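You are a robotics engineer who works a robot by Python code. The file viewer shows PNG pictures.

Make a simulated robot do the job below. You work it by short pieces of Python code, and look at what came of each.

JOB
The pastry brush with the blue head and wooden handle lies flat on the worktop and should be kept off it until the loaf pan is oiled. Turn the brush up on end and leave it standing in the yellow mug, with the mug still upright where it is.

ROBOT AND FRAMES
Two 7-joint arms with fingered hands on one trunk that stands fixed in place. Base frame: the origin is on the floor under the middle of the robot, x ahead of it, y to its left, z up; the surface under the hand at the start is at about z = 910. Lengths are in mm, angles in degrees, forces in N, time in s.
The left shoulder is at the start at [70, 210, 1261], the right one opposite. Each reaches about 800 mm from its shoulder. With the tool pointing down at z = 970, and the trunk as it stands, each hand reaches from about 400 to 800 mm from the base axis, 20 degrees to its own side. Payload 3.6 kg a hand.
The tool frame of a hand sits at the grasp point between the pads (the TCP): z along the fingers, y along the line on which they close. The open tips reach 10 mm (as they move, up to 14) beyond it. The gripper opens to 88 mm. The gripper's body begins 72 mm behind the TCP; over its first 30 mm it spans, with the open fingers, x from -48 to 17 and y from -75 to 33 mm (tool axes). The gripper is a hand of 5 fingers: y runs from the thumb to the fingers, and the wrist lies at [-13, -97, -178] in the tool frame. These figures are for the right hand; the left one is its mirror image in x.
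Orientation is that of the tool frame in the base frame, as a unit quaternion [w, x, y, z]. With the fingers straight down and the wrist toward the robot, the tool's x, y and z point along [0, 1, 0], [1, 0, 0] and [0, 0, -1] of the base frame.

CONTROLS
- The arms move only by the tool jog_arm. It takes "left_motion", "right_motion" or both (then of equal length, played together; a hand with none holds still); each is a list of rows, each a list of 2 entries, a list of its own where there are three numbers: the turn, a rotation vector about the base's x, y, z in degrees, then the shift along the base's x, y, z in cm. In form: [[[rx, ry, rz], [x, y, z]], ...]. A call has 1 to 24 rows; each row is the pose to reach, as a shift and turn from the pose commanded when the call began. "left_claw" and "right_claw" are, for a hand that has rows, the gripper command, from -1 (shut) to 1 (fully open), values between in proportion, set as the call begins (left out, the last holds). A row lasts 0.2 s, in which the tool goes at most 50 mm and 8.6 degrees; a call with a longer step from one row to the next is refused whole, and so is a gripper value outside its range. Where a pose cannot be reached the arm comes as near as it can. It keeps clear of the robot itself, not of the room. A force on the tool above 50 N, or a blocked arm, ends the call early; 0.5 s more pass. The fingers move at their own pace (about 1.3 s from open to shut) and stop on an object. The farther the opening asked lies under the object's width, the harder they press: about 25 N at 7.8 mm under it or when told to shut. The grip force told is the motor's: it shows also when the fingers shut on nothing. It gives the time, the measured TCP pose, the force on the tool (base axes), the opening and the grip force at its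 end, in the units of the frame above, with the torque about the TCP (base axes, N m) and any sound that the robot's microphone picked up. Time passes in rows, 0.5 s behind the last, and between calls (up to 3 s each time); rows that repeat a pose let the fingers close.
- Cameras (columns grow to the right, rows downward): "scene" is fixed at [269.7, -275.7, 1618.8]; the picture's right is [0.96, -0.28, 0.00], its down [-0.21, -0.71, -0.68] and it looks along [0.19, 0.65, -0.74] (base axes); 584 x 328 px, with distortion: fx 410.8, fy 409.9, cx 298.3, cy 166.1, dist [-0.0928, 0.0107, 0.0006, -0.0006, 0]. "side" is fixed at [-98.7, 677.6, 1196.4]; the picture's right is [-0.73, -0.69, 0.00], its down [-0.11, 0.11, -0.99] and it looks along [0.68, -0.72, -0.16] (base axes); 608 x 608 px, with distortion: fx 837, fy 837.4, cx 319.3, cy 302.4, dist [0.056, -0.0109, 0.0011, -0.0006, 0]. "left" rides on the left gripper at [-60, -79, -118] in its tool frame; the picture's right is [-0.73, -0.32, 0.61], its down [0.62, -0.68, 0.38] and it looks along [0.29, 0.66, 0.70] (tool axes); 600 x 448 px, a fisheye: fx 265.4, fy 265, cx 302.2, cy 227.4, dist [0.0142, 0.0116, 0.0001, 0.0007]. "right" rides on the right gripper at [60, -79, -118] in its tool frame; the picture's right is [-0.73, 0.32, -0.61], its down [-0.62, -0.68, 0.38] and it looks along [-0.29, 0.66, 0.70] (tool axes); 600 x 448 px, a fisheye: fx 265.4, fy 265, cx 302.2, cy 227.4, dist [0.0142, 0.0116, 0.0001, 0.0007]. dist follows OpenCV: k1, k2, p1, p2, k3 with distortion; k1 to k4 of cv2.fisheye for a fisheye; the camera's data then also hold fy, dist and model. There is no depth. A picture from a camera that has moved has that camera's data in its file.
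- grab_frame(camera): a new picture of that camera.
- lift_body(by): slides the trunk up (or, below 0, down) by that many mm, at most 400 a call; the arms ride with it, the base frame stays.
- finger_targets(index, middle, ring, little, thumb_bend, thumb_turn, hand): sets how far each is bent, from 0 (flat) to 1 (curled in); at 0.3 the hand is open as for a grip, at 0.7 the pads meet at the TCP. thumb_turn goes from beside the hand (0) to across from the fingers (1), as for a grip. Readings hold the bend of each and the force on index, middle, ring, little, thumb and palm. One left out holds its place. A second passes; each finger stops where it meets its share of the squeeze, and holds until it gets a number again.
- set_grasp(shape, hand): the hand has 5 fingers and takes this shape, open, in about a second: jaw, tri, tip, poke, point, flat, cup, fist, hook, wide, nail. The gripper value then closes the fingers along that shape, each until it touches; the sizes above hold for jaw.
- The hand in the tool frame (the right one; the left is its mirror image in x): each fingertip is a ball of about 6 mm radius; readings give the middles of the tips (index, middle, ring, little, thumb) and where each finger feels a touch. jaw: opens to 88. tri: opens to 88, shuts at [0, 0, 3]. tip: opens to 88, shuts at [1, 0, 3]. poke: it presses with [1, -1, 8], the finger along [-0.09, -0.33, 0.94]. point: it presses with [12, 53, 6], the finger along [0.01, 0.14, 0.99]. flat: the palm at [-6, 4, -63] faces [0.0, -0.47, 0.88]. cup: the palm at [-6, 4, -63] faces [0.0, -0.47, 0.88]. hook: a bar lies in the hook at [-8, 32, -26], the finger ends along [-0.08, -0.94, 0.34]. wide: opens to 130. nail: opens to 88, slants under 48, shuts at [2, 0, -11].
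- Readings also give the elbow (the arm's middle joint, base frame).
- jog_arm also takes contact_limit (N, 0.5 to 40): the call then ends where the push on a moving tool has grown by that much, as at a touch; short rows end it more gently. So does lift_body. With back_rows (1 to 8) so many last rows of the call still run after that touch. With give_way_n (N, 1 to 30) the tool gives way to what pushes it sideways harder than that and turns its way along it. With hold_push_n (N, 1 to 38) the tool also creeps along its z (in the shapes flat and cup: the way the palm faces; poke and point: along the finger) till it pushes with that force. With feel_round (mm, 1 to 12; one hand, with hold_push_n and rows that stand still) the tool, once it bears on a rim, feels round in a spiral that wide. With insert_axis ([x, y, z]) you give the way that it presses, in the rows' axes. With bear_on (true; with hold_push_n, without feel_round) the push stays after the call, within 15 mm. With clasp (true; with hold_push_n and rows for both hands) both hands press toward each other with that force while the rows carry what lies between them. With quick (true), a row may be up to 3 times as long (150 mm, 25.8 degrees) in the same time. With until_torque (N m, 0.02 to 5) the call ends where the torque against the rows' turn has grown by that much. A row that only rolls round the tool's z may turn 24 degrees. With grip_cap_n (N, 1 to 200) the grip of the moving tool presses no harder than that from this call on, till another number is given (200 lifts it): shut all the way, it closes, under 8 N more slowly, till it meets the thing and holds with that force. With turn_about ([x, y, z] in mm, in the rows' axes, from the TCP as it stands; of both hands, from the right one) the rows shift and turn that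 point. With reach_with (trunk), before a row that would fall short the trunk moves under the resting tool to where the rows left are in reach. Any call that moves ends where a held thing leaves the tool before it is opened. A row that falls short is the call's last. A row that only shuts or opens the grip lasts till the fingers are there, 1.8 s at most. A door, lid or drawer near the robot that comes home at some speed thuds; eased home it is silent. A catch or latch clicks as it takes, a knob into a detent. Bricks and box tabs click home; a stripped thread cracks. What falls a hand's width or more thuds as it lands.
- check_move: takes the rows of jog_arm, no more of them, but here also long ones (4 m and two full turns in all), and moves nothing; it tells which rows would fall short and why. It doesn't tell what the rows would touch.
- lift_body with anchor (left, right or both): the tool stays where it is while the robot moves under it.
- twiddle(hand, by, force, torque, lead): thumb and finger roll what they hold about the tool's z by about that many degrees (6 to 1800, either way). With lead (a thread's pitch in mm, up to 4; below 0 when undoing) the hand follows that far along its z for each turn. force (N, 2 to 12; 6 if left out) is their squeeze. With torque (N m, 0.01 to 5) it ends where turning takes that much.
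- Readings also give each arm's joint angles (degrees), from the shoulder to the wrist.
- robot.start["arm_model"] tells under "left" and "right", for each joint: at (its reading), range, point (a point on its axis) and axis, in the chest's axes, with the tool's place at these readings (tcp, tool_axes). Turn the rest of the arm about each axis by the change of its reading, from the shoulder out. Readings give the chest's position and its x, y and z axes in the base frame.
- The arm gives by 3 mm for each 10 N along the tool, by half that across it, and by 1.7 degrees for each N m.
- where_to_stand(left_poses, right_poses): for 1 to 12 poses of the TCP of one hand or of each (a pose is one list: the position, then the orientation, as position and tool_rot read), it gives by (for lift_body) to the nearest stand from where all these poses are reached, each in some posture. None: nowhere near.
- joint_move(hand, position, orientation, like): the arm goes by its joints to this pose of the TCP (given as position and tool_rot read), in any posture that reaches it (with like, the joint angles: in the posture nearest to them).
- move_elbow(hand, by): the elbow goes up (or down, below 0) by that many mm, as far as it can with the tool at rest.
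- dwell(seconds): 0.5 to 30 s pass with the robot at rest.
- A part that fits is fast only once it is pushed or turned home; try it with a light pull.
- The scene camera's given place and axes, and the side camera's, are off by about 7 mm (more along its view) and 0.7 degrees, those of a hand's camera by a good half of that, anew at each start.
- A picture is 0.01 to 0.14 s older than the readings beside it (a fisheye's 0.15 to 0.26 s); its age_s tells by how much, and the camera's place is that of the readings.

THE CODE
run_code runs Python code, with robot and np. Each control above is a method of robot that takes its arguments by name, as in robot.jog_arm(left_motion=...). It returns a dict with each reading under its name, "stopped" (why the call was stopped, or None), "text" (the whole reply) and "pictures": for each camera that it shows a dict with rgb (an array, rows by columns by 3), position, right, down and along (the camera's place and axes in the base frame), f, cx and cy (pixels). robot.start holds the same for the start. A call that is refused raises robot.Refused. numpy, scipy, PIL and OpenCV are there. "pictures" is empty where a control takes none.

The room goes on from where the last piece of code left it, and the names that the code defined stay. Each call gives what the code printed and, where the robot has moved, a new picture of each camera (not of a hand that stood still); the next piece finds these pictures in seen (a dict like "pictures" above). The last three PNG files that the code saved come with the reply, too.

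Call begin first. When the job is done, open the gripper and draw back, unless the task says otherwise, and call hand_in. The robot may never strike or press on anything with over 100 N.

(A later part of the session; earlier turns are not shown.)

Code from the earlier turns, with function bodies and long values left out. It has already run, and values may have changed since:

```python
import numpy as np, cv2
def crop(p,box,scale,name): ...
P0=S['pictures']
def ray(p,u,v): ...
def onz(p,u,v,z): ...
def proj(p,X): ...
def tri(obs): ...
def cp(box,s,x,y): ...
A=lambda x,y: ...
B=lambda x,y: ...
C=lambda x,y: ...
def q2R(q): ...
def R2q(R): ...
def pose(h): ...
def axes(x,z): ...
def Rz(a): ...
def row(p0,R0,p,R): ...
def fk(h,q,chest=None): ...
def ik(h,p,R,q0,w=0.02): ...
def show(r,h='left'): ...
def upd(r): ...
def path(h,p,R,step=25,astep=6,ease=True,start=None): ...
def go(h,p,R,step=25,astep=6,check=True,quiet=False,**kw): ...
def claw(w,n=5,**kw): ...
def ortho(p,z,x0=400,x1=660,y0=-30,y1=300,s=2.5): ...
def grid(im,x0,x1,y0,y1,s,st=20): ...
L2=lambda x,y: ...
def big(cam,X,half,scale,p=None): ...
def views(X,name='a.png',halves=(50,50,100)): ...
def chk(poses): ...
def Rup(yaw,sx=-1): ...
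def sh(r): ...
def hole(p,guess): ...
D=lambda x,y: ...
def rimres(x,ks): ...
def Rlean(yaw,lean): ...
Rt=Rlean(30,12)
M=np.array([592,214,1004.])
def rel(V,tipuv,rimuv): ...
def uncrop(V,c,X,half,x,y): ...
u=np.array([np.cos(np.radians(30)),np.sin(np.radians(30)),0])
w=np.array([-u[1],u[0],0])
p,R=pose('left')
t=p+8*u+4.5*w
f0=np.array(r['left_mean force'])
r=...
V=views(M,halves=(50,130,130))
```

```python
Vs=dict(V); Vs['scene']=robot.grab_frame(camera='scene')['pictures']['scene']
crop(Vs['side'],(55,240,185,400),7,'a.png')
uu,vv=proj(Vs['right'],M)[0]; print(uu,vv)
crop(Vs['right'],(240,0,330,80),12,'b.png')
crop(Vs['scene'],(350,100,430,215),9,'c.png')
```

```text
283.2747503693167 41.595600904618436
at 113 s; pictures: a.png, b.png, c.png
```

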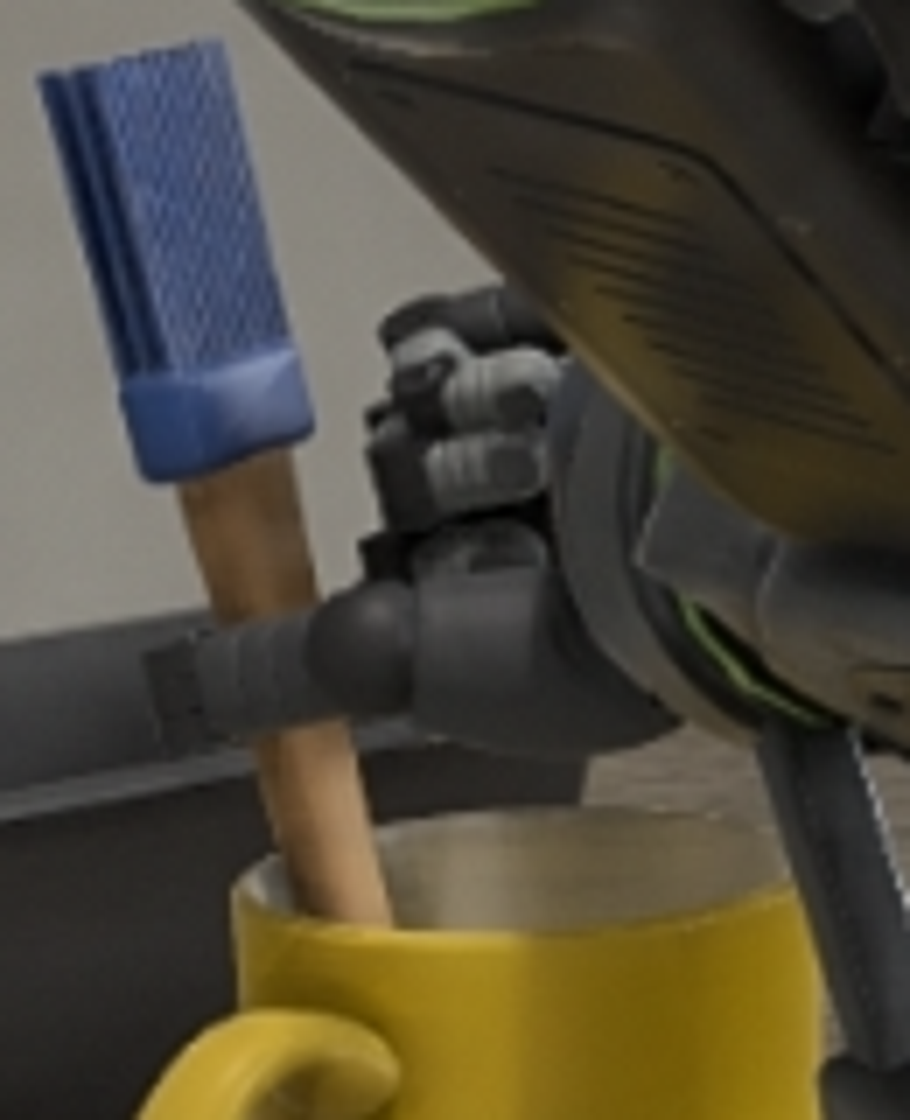

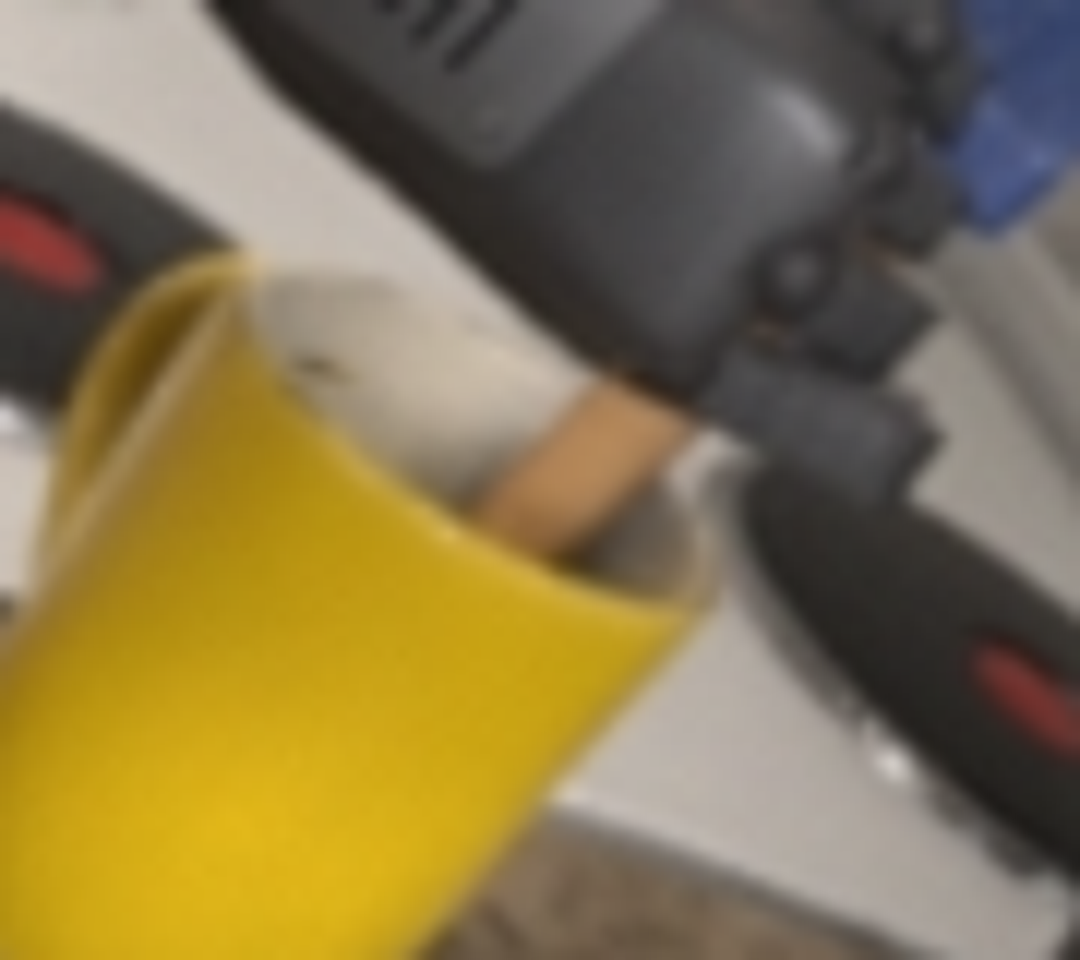

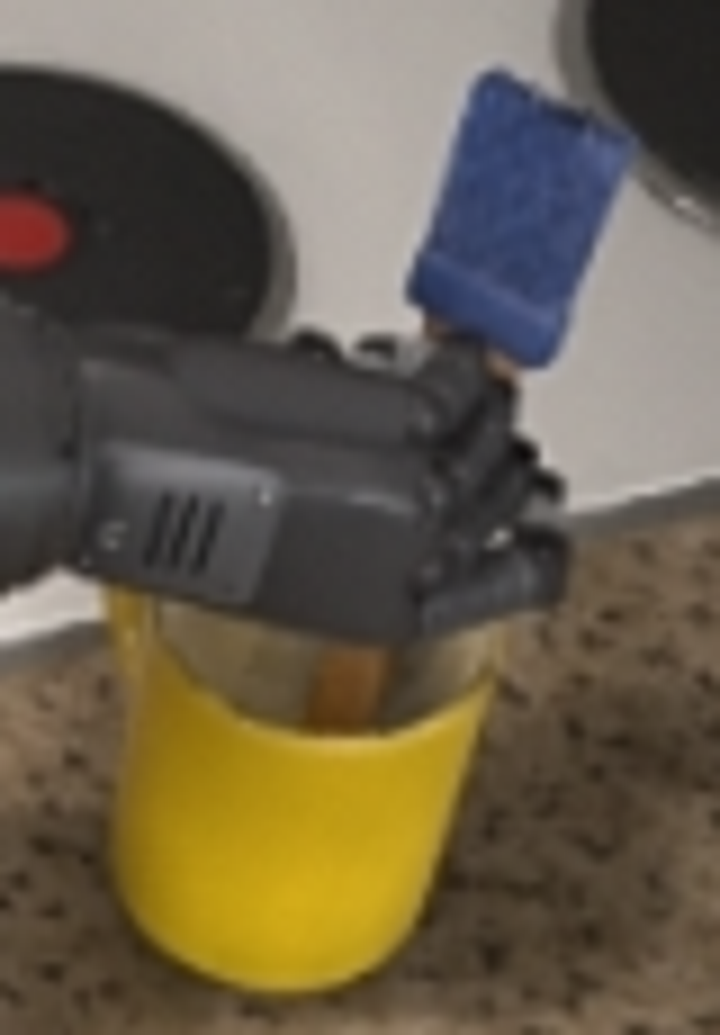

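```python
def off(p,box,s_,line,centre,z=1004):
    a,b=[onz(p,*cp(box,s_,*q),z)[:2] for q in line]; c=onz(p,*centre,z)[:2]
    t=(b-a)/np.linalg.norm(b-a); n=np.array([-t[1],t[0]]); return n,n@(a-c)
o=[off(Vs['side'],(55,240),7,[(340,910),(300,730)],cp((55,240),7,524,871)),
   off(Vs['right'],(240,0),12,[(520,532),(645,400)],cp((240,0),12,483,441)),
   off(Vs['scene'],(350,100),9,[(341,725),(357,650)],B(638,232)[1:])]
print(o)
N=np.array([a for a,b in o]);dd=np.array([b for a,b in o])
x=np.linalg.lstsq(N,dd,rcond=None)[0]; print(x,N@x-dd,'along',x@u[:2],'lat',x@w[:2])
```

```text
[(array([0.49, 0.87]), np.float64(26.16582666511157)), (array([-0.84,  0.54]), np.float64(-12.731553401710345)), (array([-0.83,  0.55]), np.float64(-7.938844158813575))]
[23.44 16.82] [ 0.03  2.23 -2.24] along 28.714589818252083 lat 2.846553892586946
at 113 s; pictures: none, as the robot has not moved
```

```python
E_t=np.array([-122,0,-9.])
r=upd(robot.dwell(seconds=1.5)); f0=np.array(r['left_mean force']); print(r['left_position'],f0)
for i in range(2):
    p,R=pose('left')
    ta=[float(a) for a in R.apply(E_t)]
    r=upd(robot.jog_arm(left_motion=[[[float(a) for a in w*k],[0,0,0]] for k in (0.5,1,1,1,1,1,1,1,1)],turn_about=ta))
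    f=np.array(r['left_mean force']); print(r['left_position'],f,'along',f@u,r['left_finger forces'],r['stopped'])
    if (f-f0)@u<-0.6: break
V=views(M,halves=(50,130,130))
crop(V['side'],(55,240,185,400),7,'b.png')
```

```text
[629.0, 240.8, 1033.5] [ 0.33 -0.07  0.63]
[630.4, 241.9, 1031.8] [-0.14 -0.02 -0.6 ] along -0.13124355652982142 [4.4, 0.1, 0.0, 0.1, 4.2, 0.0] None
[630.7, 241.5, 1032.2] [-0.35  0.05 -0.33] along -0.2781088913245535 [4.5, 0.0, 0.0, 0.0, 4.4, 0.1] None
at 118 s; pictures: scene, left, side, a.png, b.png
```

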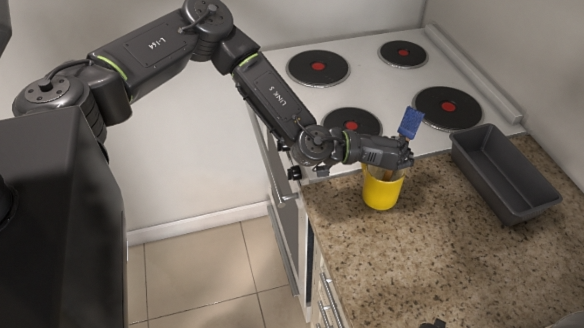

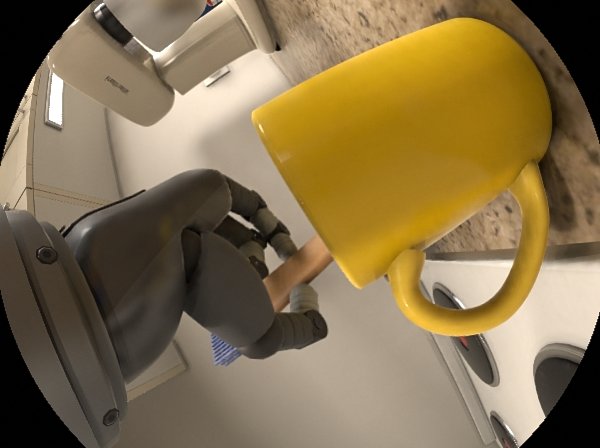

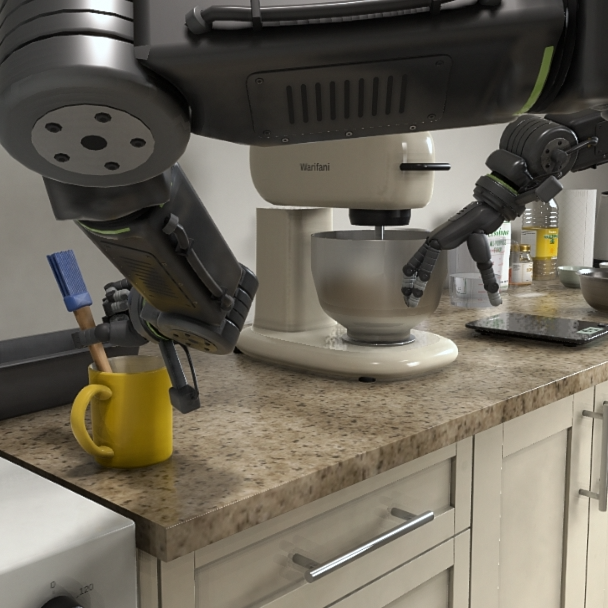

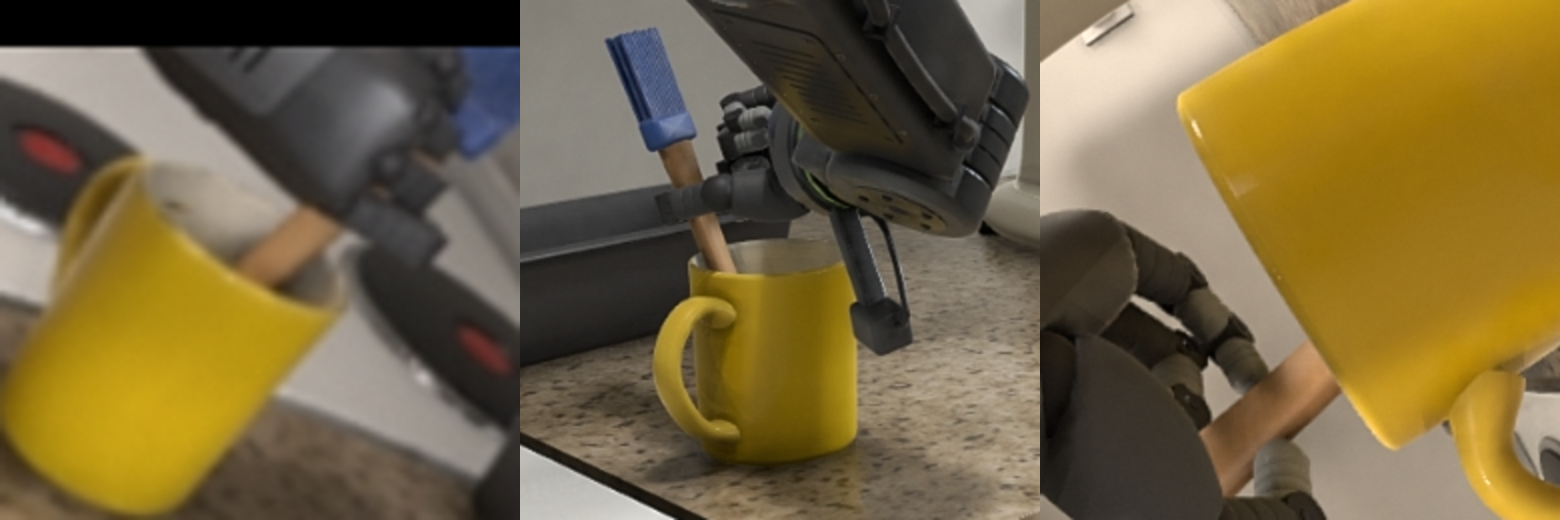

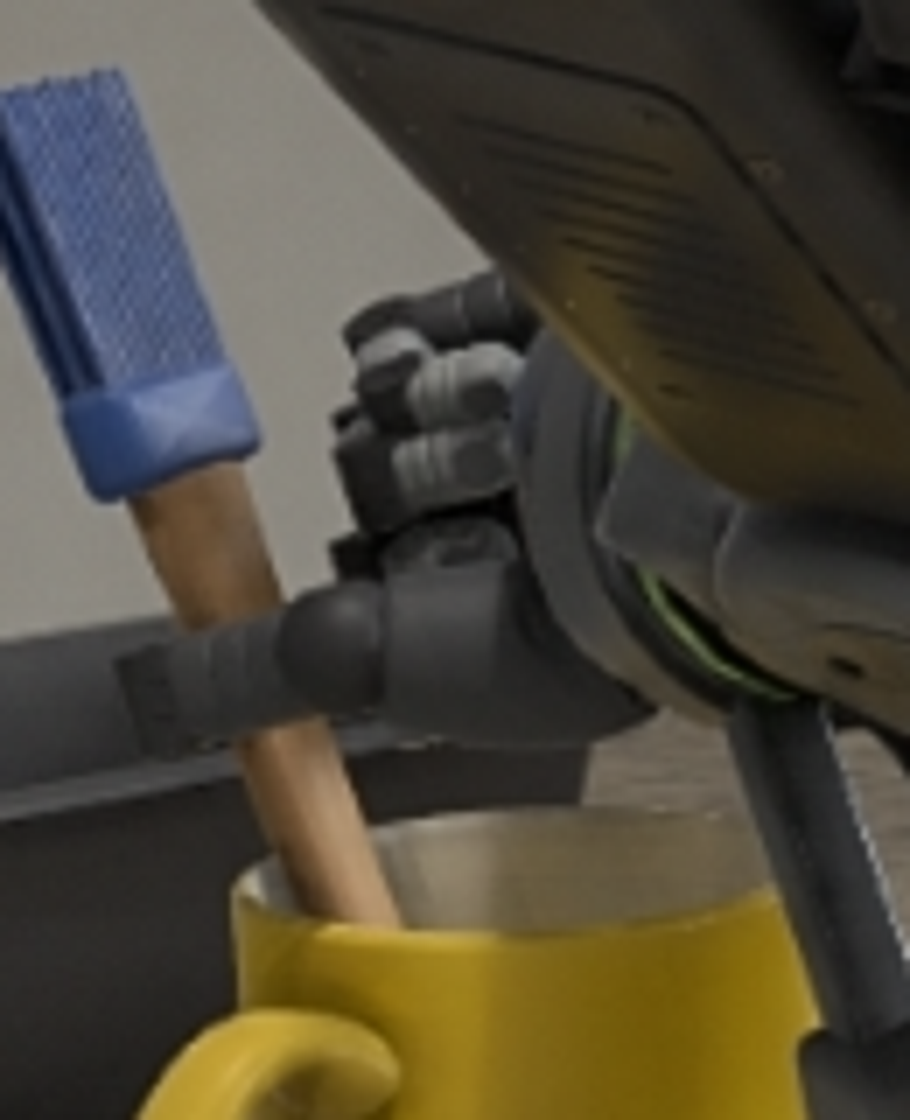

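```python
p,R=pose('left')
piv=R.apply([-2,0,-11])-np.array([0,0,32.])-u*12
rows=[[[float(a) for a in -w*7*k],[float(a) for a in (np.array([0,0,5.])*min(1,2*k)-2.0*u*min(1,2*k)-1.5*w*k)/10]] for k in np.arange(1,9)/8]
rows+= [rows[-1]]*4
r=upd(robot.jog_arm(left_motion=rows,turn_about=[float(a) for a in piv])); sh(r)
V=views(M,halves=(50,130,130))
crop(V['side'],(45,230,185,400),7,'b.png')
```

```text
t 120.6 stopped: None
   position [627.2, 238.5, 1038.4]
   tool_rot [-0.17, 0.723, 0.194, 0.641]
   force [0.1, -0.4, 0.0]
   torque [0.01, 0.01, 0.0]
   gripper_width 16.7
   grip_force 5.3
   finger forces [4.4, 0.0, 0.0, 0.1, 4.2, 0.0]
   fingertips [[-3.4, 13.7, -9.5], [7.2, -2.3, -47.5], [21.3, -4.5, -54.1], [30.8, -4.7, -57.9], [-2.5, -15.7, -11.0]]
   joint angles [85.8, 50.7, -122.0, 106.6, -31.1, -56.8, 40.3]
   elbow [281.8, 429.9, 1237.4]
   ["left joints allow a turn about the tool's z of: [130.0, -170.0]", 'chest position: [3.9, 0.1, 1268.5]']
   touch [[-1.9, 10.7, -10.7], None, None, None, [-2.3, -11.2, -10.8]] meanF [0.11, 0.24, -0.47]
at 121 s; pictures: scene, left, side, a.png, b.png
```

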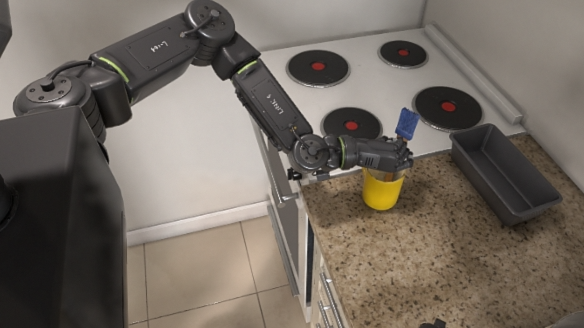

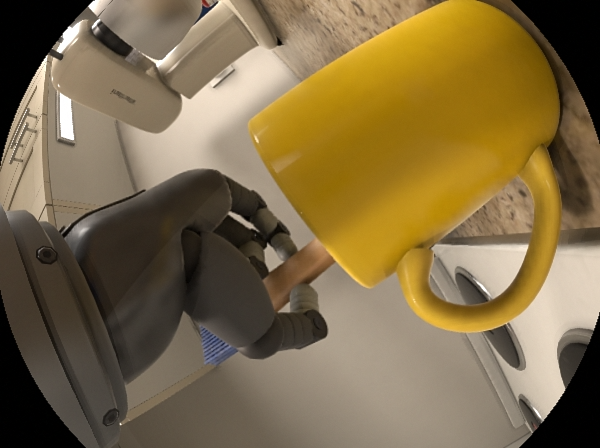

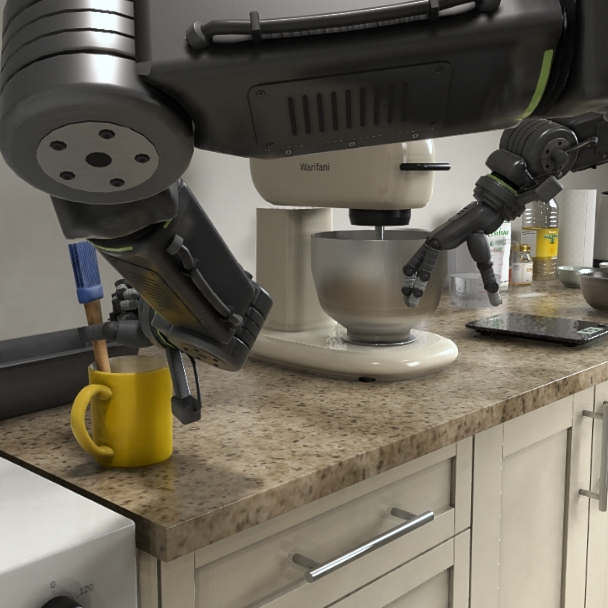

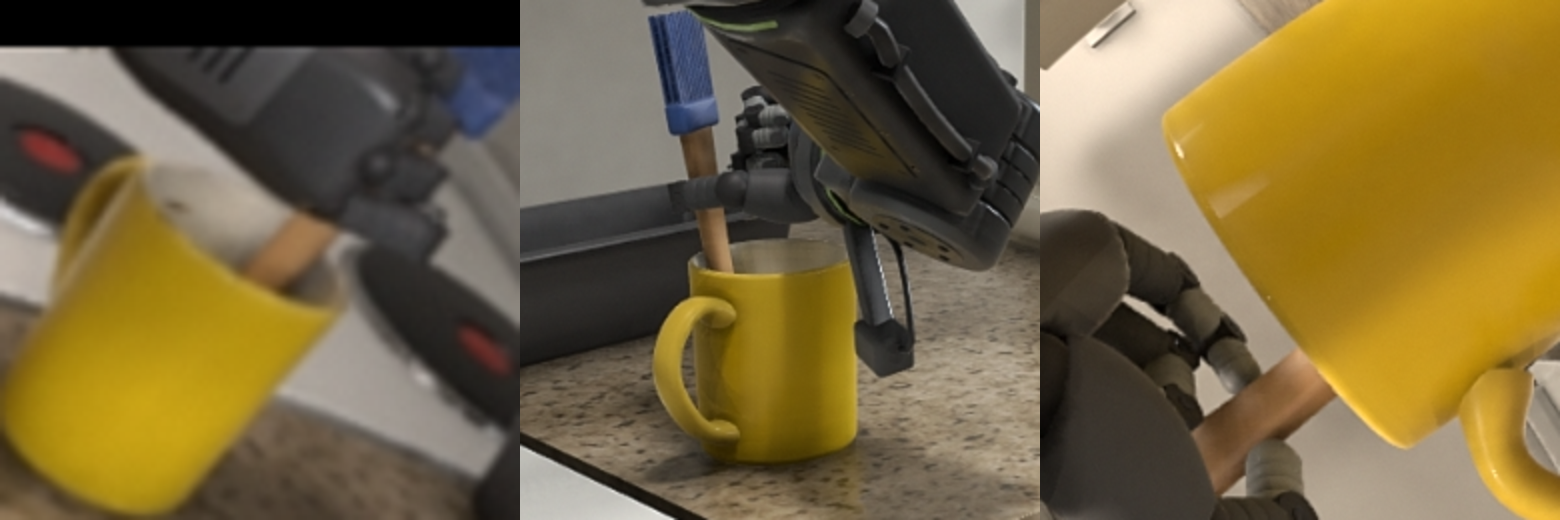

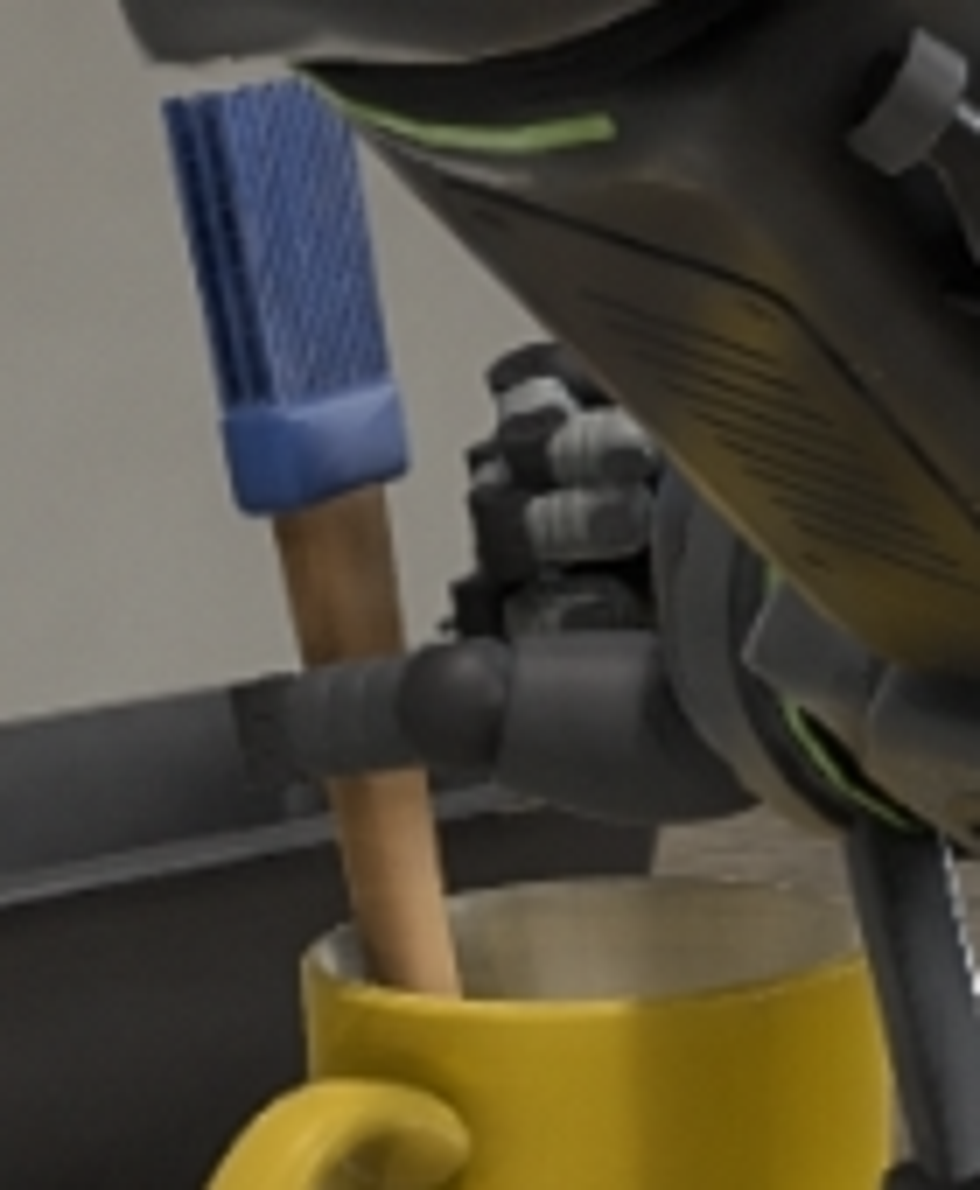

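```python
r=upd(robot.dwell(seconds=2)); f0=np.array(r['left_mean force']); print(r['left_position'],f0)
for i in range(8):
    r=upd(robot.jog_arm(left_motion=[[[0,0,0],[0,0,-0.12]]]*9))
    f=np.array(r['left_mean force']); print(r['left_position'],f,r['left_finger forces'],r['left_gripper_width'],r['stopped'])
    if f[2]-f0[2]>0.6 or r['stopped']: break
V=views(M,halves=(50,130,130))
crop(V['side'],(45,230,185,400),7,'b.png')
```

```text
[627.2, 238.5, 1038.5] [-0.17 -0.1  -0.41]
[627.5, 238.8, 1037.9] [ 0.08 -0.12 -0.2 ] [4.2, 0.1, 0.0, 0.1, 4.3, 0.0] 16.6 None
[627.8, 238.0, 1036.2] [-0.16  0.16 -0.6 ] [4.2, 0.1, 0.1, 0.1, 4.2, 0.1] 16.6 None
[626.4, 237.8, 1035.1] [0.17 0.1  0.07] [4.2, 0.0, 0.0, 0.0, 4.3, 0.0] 16.6 None
[626.2, 238.3, 1034.5] [-0.03  0.07  1.61] [4.1, 0.0, 0.0, 0.1, 4.0, 0.0] 16.6 None
at 130 s; pictures: scene, left, side, a.png, b.png
```

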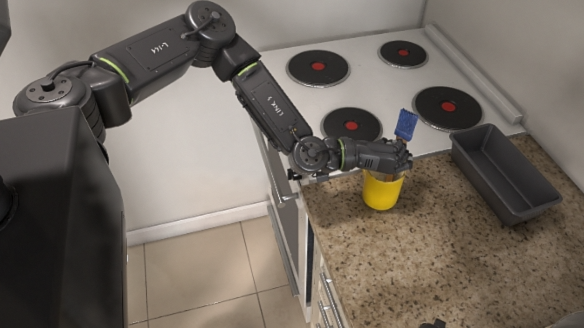

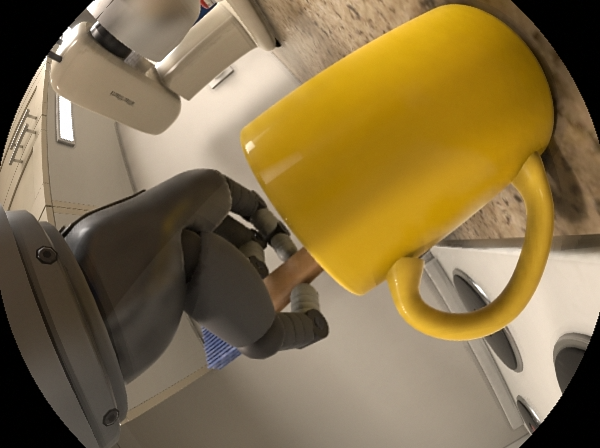

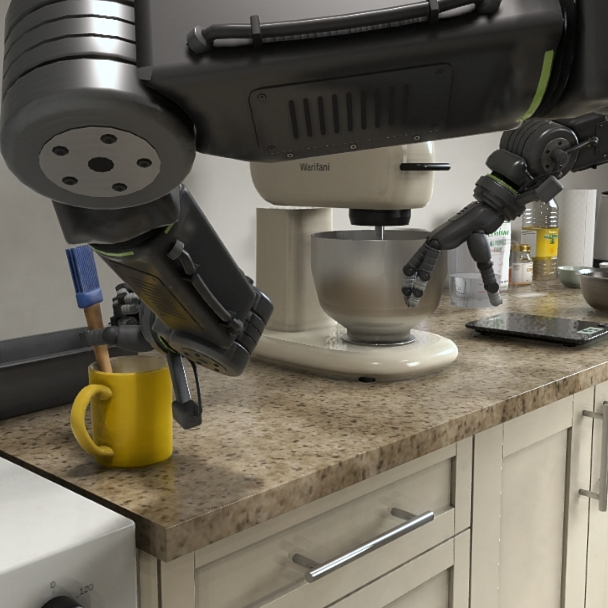

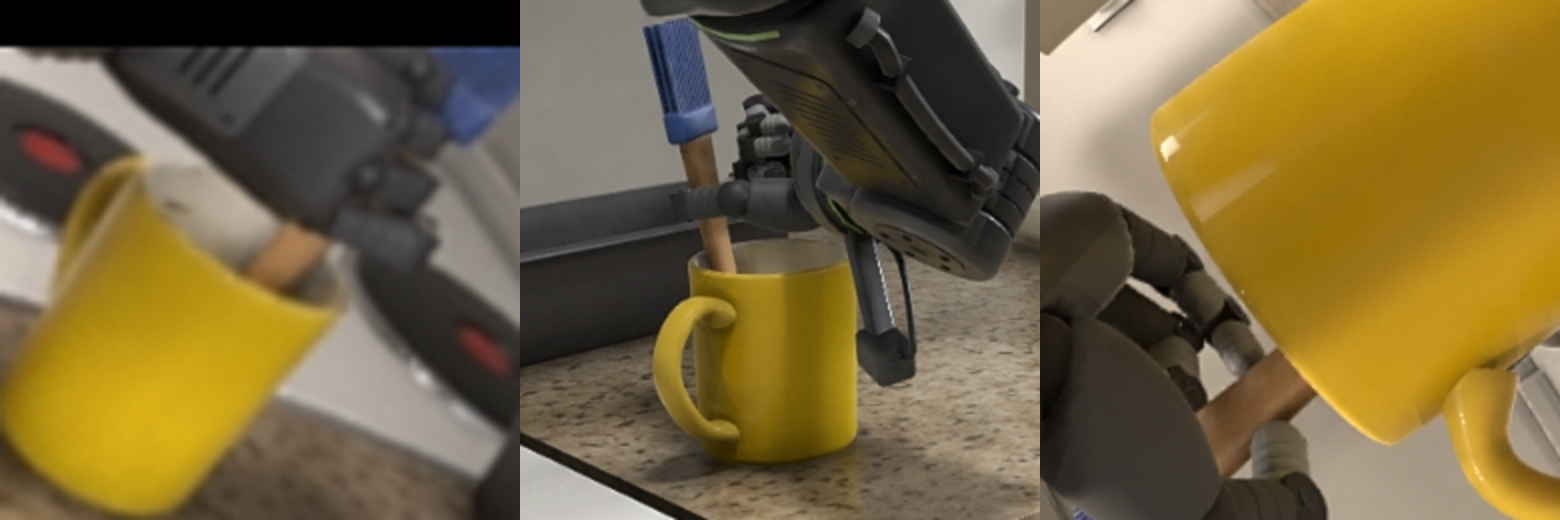

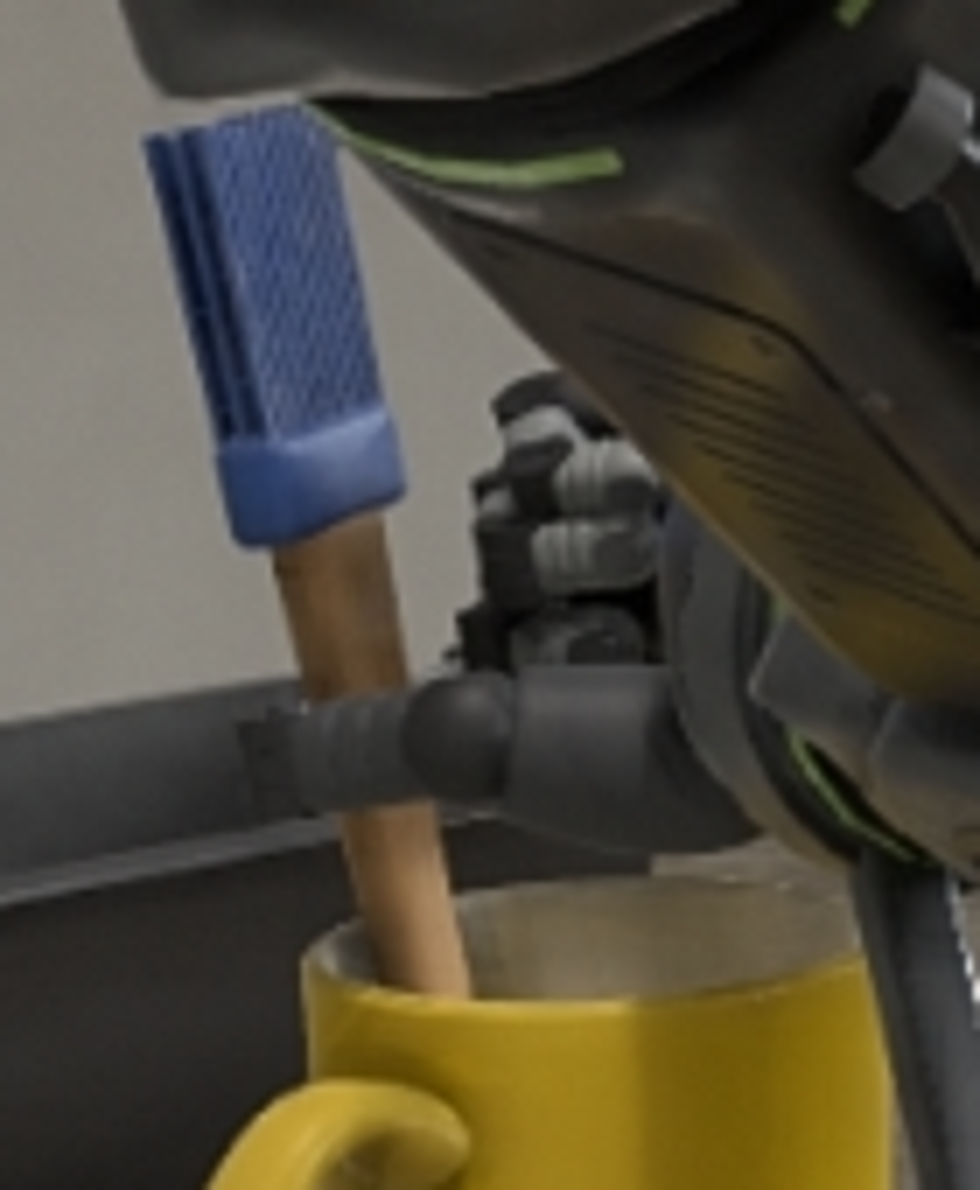

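```python
r=claw(25,n=5); sh(r)
r=claw(42,n=6); sh(r)
V=views(M,halves=(50,130,130))
crop(V['side'],(25,230,185,400),6,'b.png')
```

```text
t 132.1 stopped: None
   position [626.2, 238.3, 1034.1]
   tool_rot [-0.17, 0.723, 0.194, 0.641]
   force [-0.1, 0.6, 0.3]
   torque [0.01, 0.01, 0.02]
   gripper_width 24.7
   grip_force 0.1
   finger forces [0.0, 0.1, 0.0, 0.1, 0.0, 0.0]
   fingertips [[-0.6, 18.4, -11.5], [7.4, -3.0, -39.8], [21.4, -5.5, -47.0], [30.8, -6.1, -52.6], [-0.8, -19.3, -10.7]]
   joint angles [85.1, 50.4, -121.9, 106.1, -31.7, -57.0, 40.7]
   elbow [280.9, 431.8, 1235.6]
   ["left joints allow a turn about the tool's z of: [130.0, -170.0]", 'chest position: [3.9, -0.0, 1268.5]']
   touch None meanF [-0.12, -0.02, 0.62]
t 133.9 stopped: None
   position [626.2, 238.3, 1034.1]
   tool_rot [-0.17, 0.723, 0.194, 0.641]
   force [0.9, 0.5, 0.1]
   torque [-0.02, 0.03, 0.0]
   gripper_width 42.1
   grip_force 0.1
   finger forces [0.0, 0.0, 0.0, 0.0, 0.0, 0.0]
   fingertips [[-0.8, 26.9, -10.7], [7.4, -3.0, -39.8], [22.0, -5.3, -46.1], [29.9, -7.6, -52.2], [0.1, -27.9, -10.8]]
   joint angles [85.1, 50.4, -121.9, 106.1, -31.7, -57.0, 40.7]
   elbow [280.9, 431.8, 1235.6]
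   ["left joints allow a turn about the tool's z of: [130.0, -170.0]", 'chest position: [3.9, 0.1, 1268.5]']
   touch None meanF [-0.09, -0.09, -0.11]
at 134 s; pictures: scene, left, side, a.png, b.png
```

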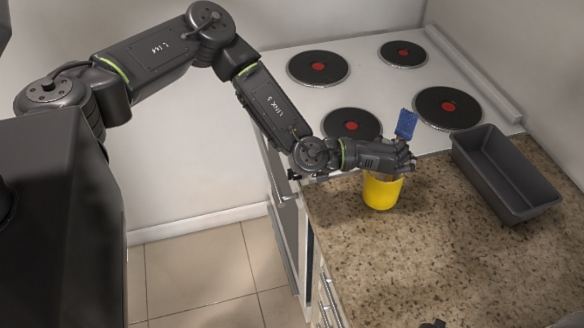

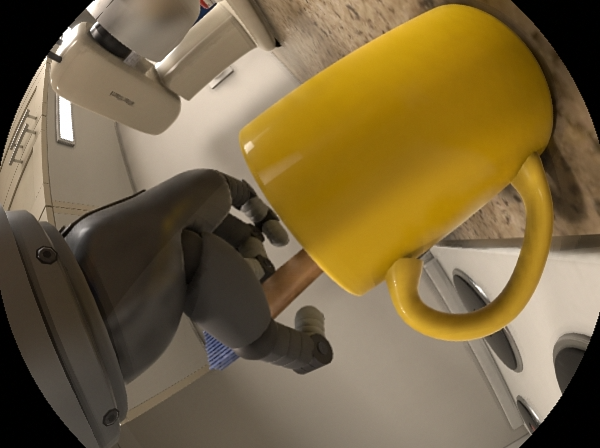

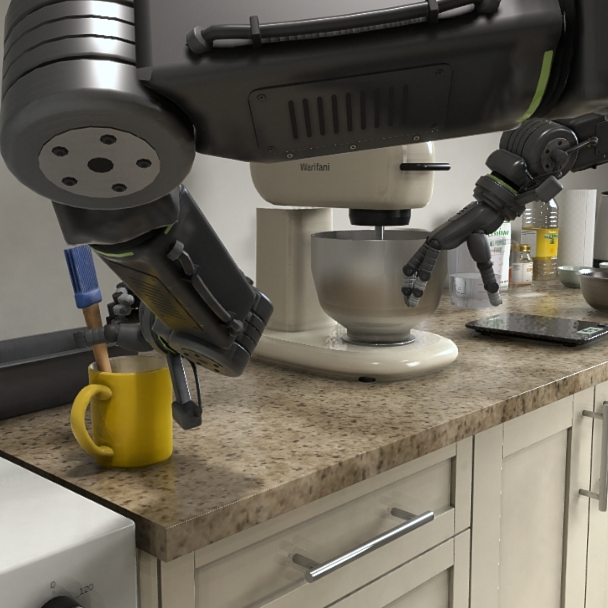

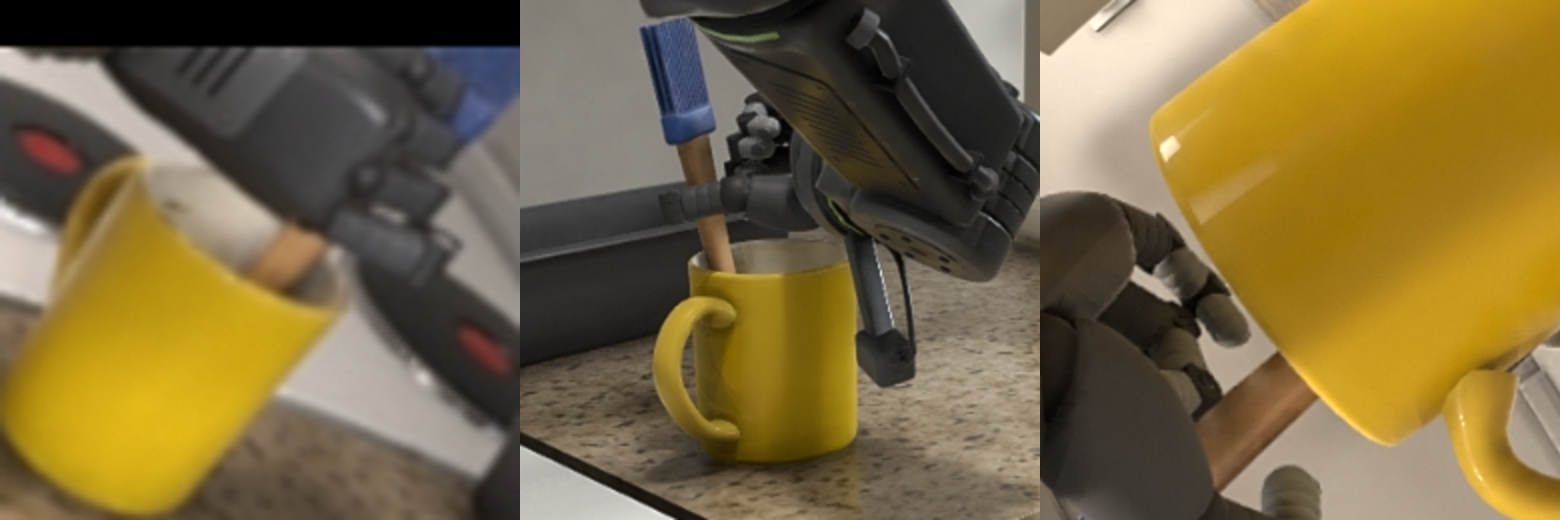

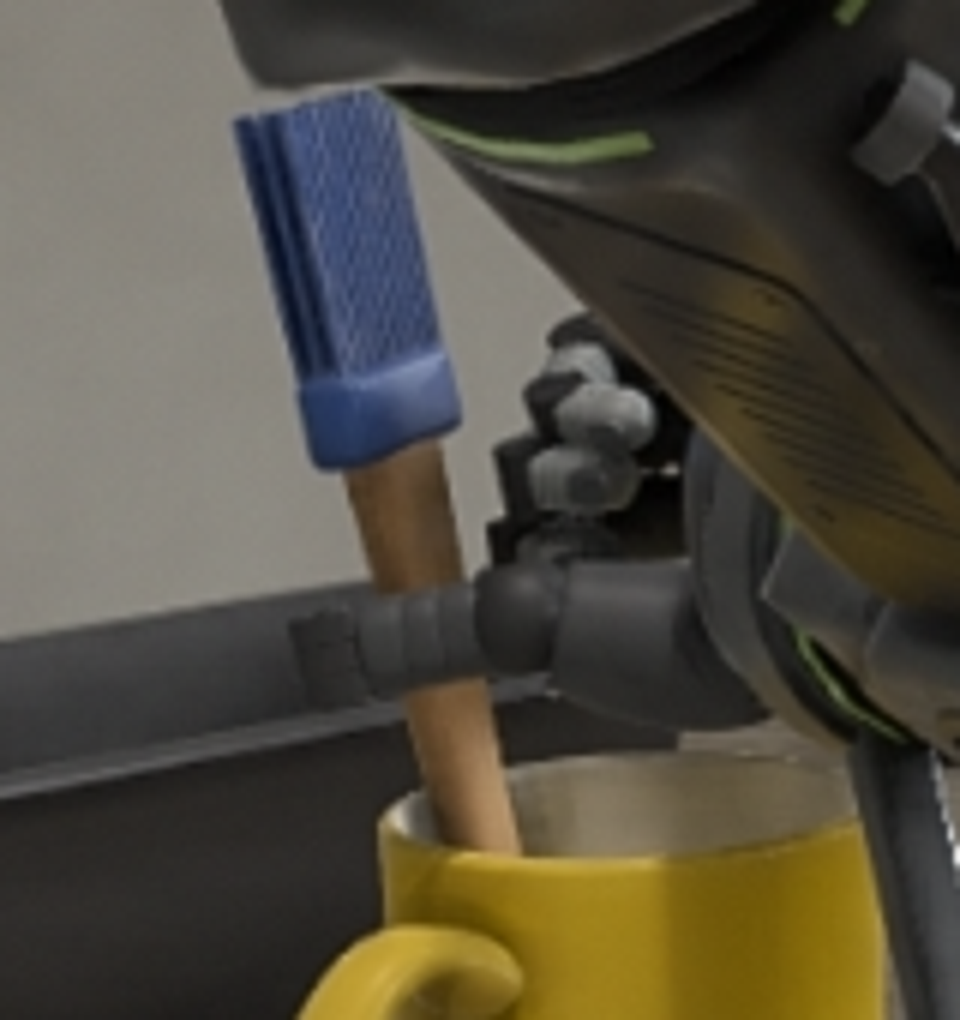

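```python
p,R=pose('left')
r=go('left',p-u*45+[0,0,12],R,step=5,quiet=True,contact_limit=3); print(r['stopped'],r['left_position'],r['left_finger forces'])
if not r['stopped']:
    p,R=pose('left')
    r=go('left',p+[-45,10,100],R,step=10,quiet=True)
    if r: print(r['stopped'],r['left_position'])
V=views(M+[0,0,20],halves=(60,130,130))
```

```text
None [588.2, 215.7, 1045.6] [0.1, 0.0, 0.0, 0.0, 0.1, 0.0]
None [542.2, 225.1, 1147.7]
at 139 s; pictures: scene, left, side, a.png
```

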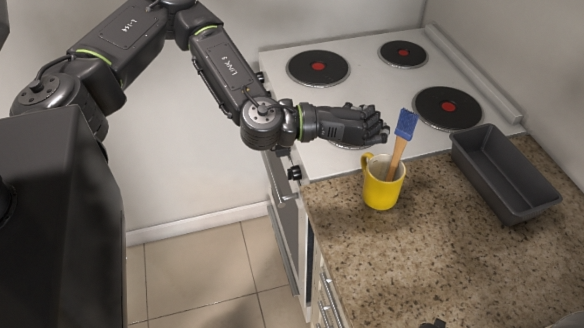

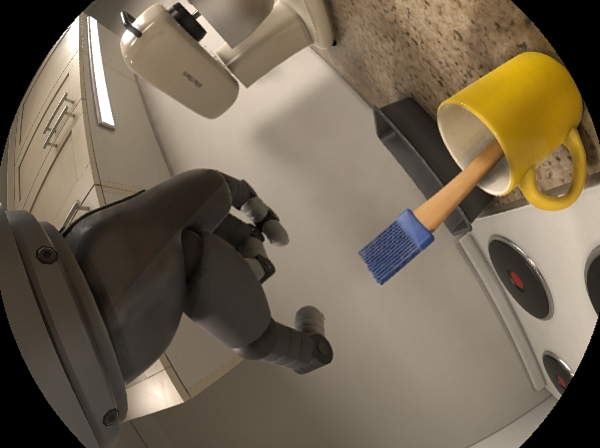

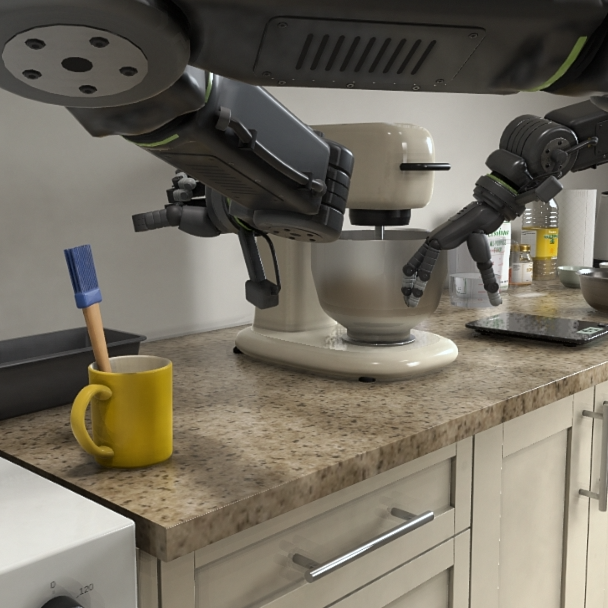

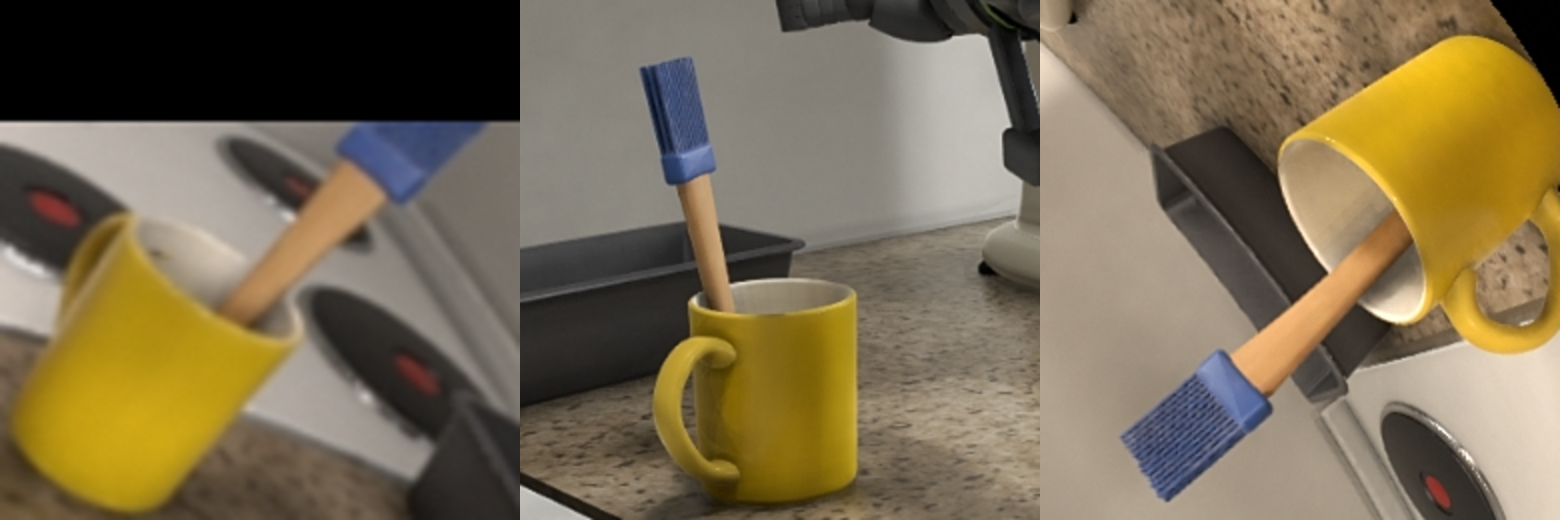

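```python
def blue(p,box):
    a=p['rgb'][box[1]:box[3],box[0]:box[2]].astype(int); m=(a[...,2]>a[...,0]+30); yy,xx=np.nonzero(m); return np.array([xx.mean()+box[0],yy.mean()+box[1]])
def yellow(p,box):
    a=p['rgb'][box[1]:box[3],box[0]:box[2]].astype(int); m=(a[...,0]>2.5*a[...,2]+20)&(a[...,1]>0.7*a[...,0]); yy,xx=np.nonzero(m); return np.array([xx.mean()+box[0],yy.mean()+box[1]])
b0=blue(V['side'],(10,220,200,380))
p,R=pose('left')
r=go('left',[500,290,1210],Rlean(10,20),step=10,astep=3,quiet=True)
print(r and (r['stopped'],r['left_position']))
upd(robot.set_grasp(shape='jaw',hand='left')); claw(88,grip_cap_n=200)
r=upd(robot.dwell(seconds=30))
F={c:robot.grab_frame(camera=c)['pictures'][c] for c in ('side','scene')}
print('head px',b0,blue(F['side'],(10,220,200,380)))
print('mug px side',yellow(P0['side'],(60,375,185,475)),yellow(F['side'],(60,375,185,475)))
print('mug px scene',yellow(P0['scene'],(355,182,410,215)),yellow(F['scene'],(355,182,410,215)))
top,_=tri([(F['side'],77,247),(F['scene'],410,111)]); neck,_=tri([(F['side'],103,368),(F['scene'],391,174)])
dd=top-neck; print(top,neck,'lean',np.degrees(np.arccos(dd[2]/np.linalg.norm(dd))))
print(r['left_gripper_width'],[l for l in r['text'].split('\n') if 'sound' in l or 'heard' in l])
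```

```text
(None, [501.7, 290.2, 1207.3])
head px [ 83.61 275.78] [ 83.63 275.78]
mug px side [126.97 419.51] [126.95 419.52]
mug px scene [381.33 194.57] [380.96 194.5 ]
[ 643.76  240.23 1120.15] [622.6  218.36 988.52] lean 13.01876528425833
87.8 []
at 175 s; pictures: scene, left, side
```

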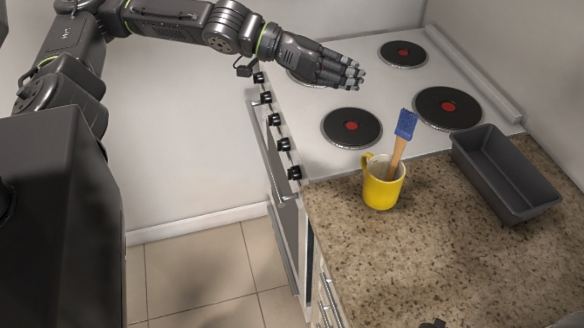

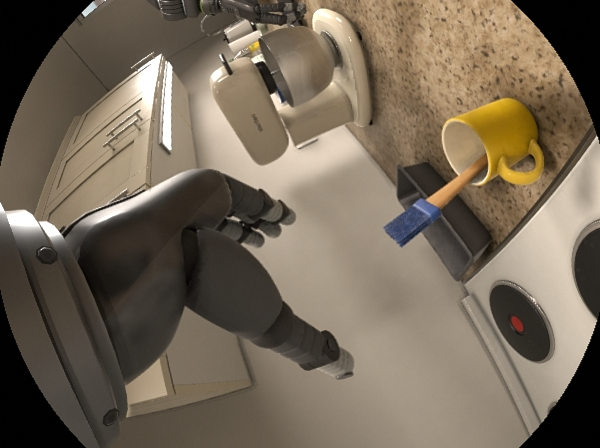

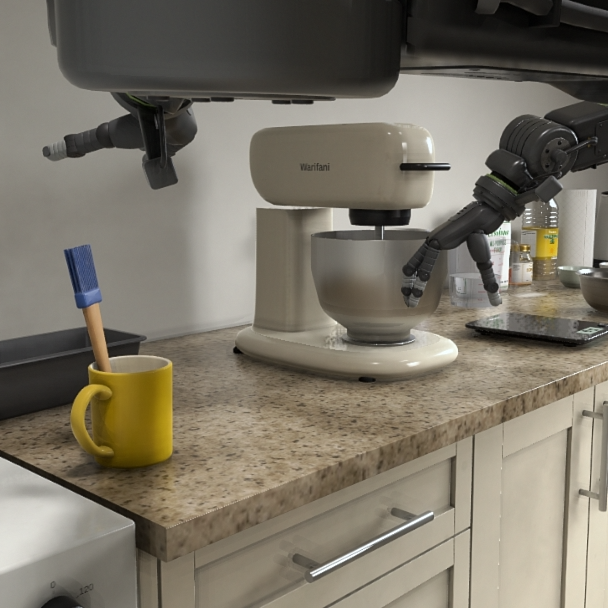

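Request:
hand_in()

```text
Handed in.
```

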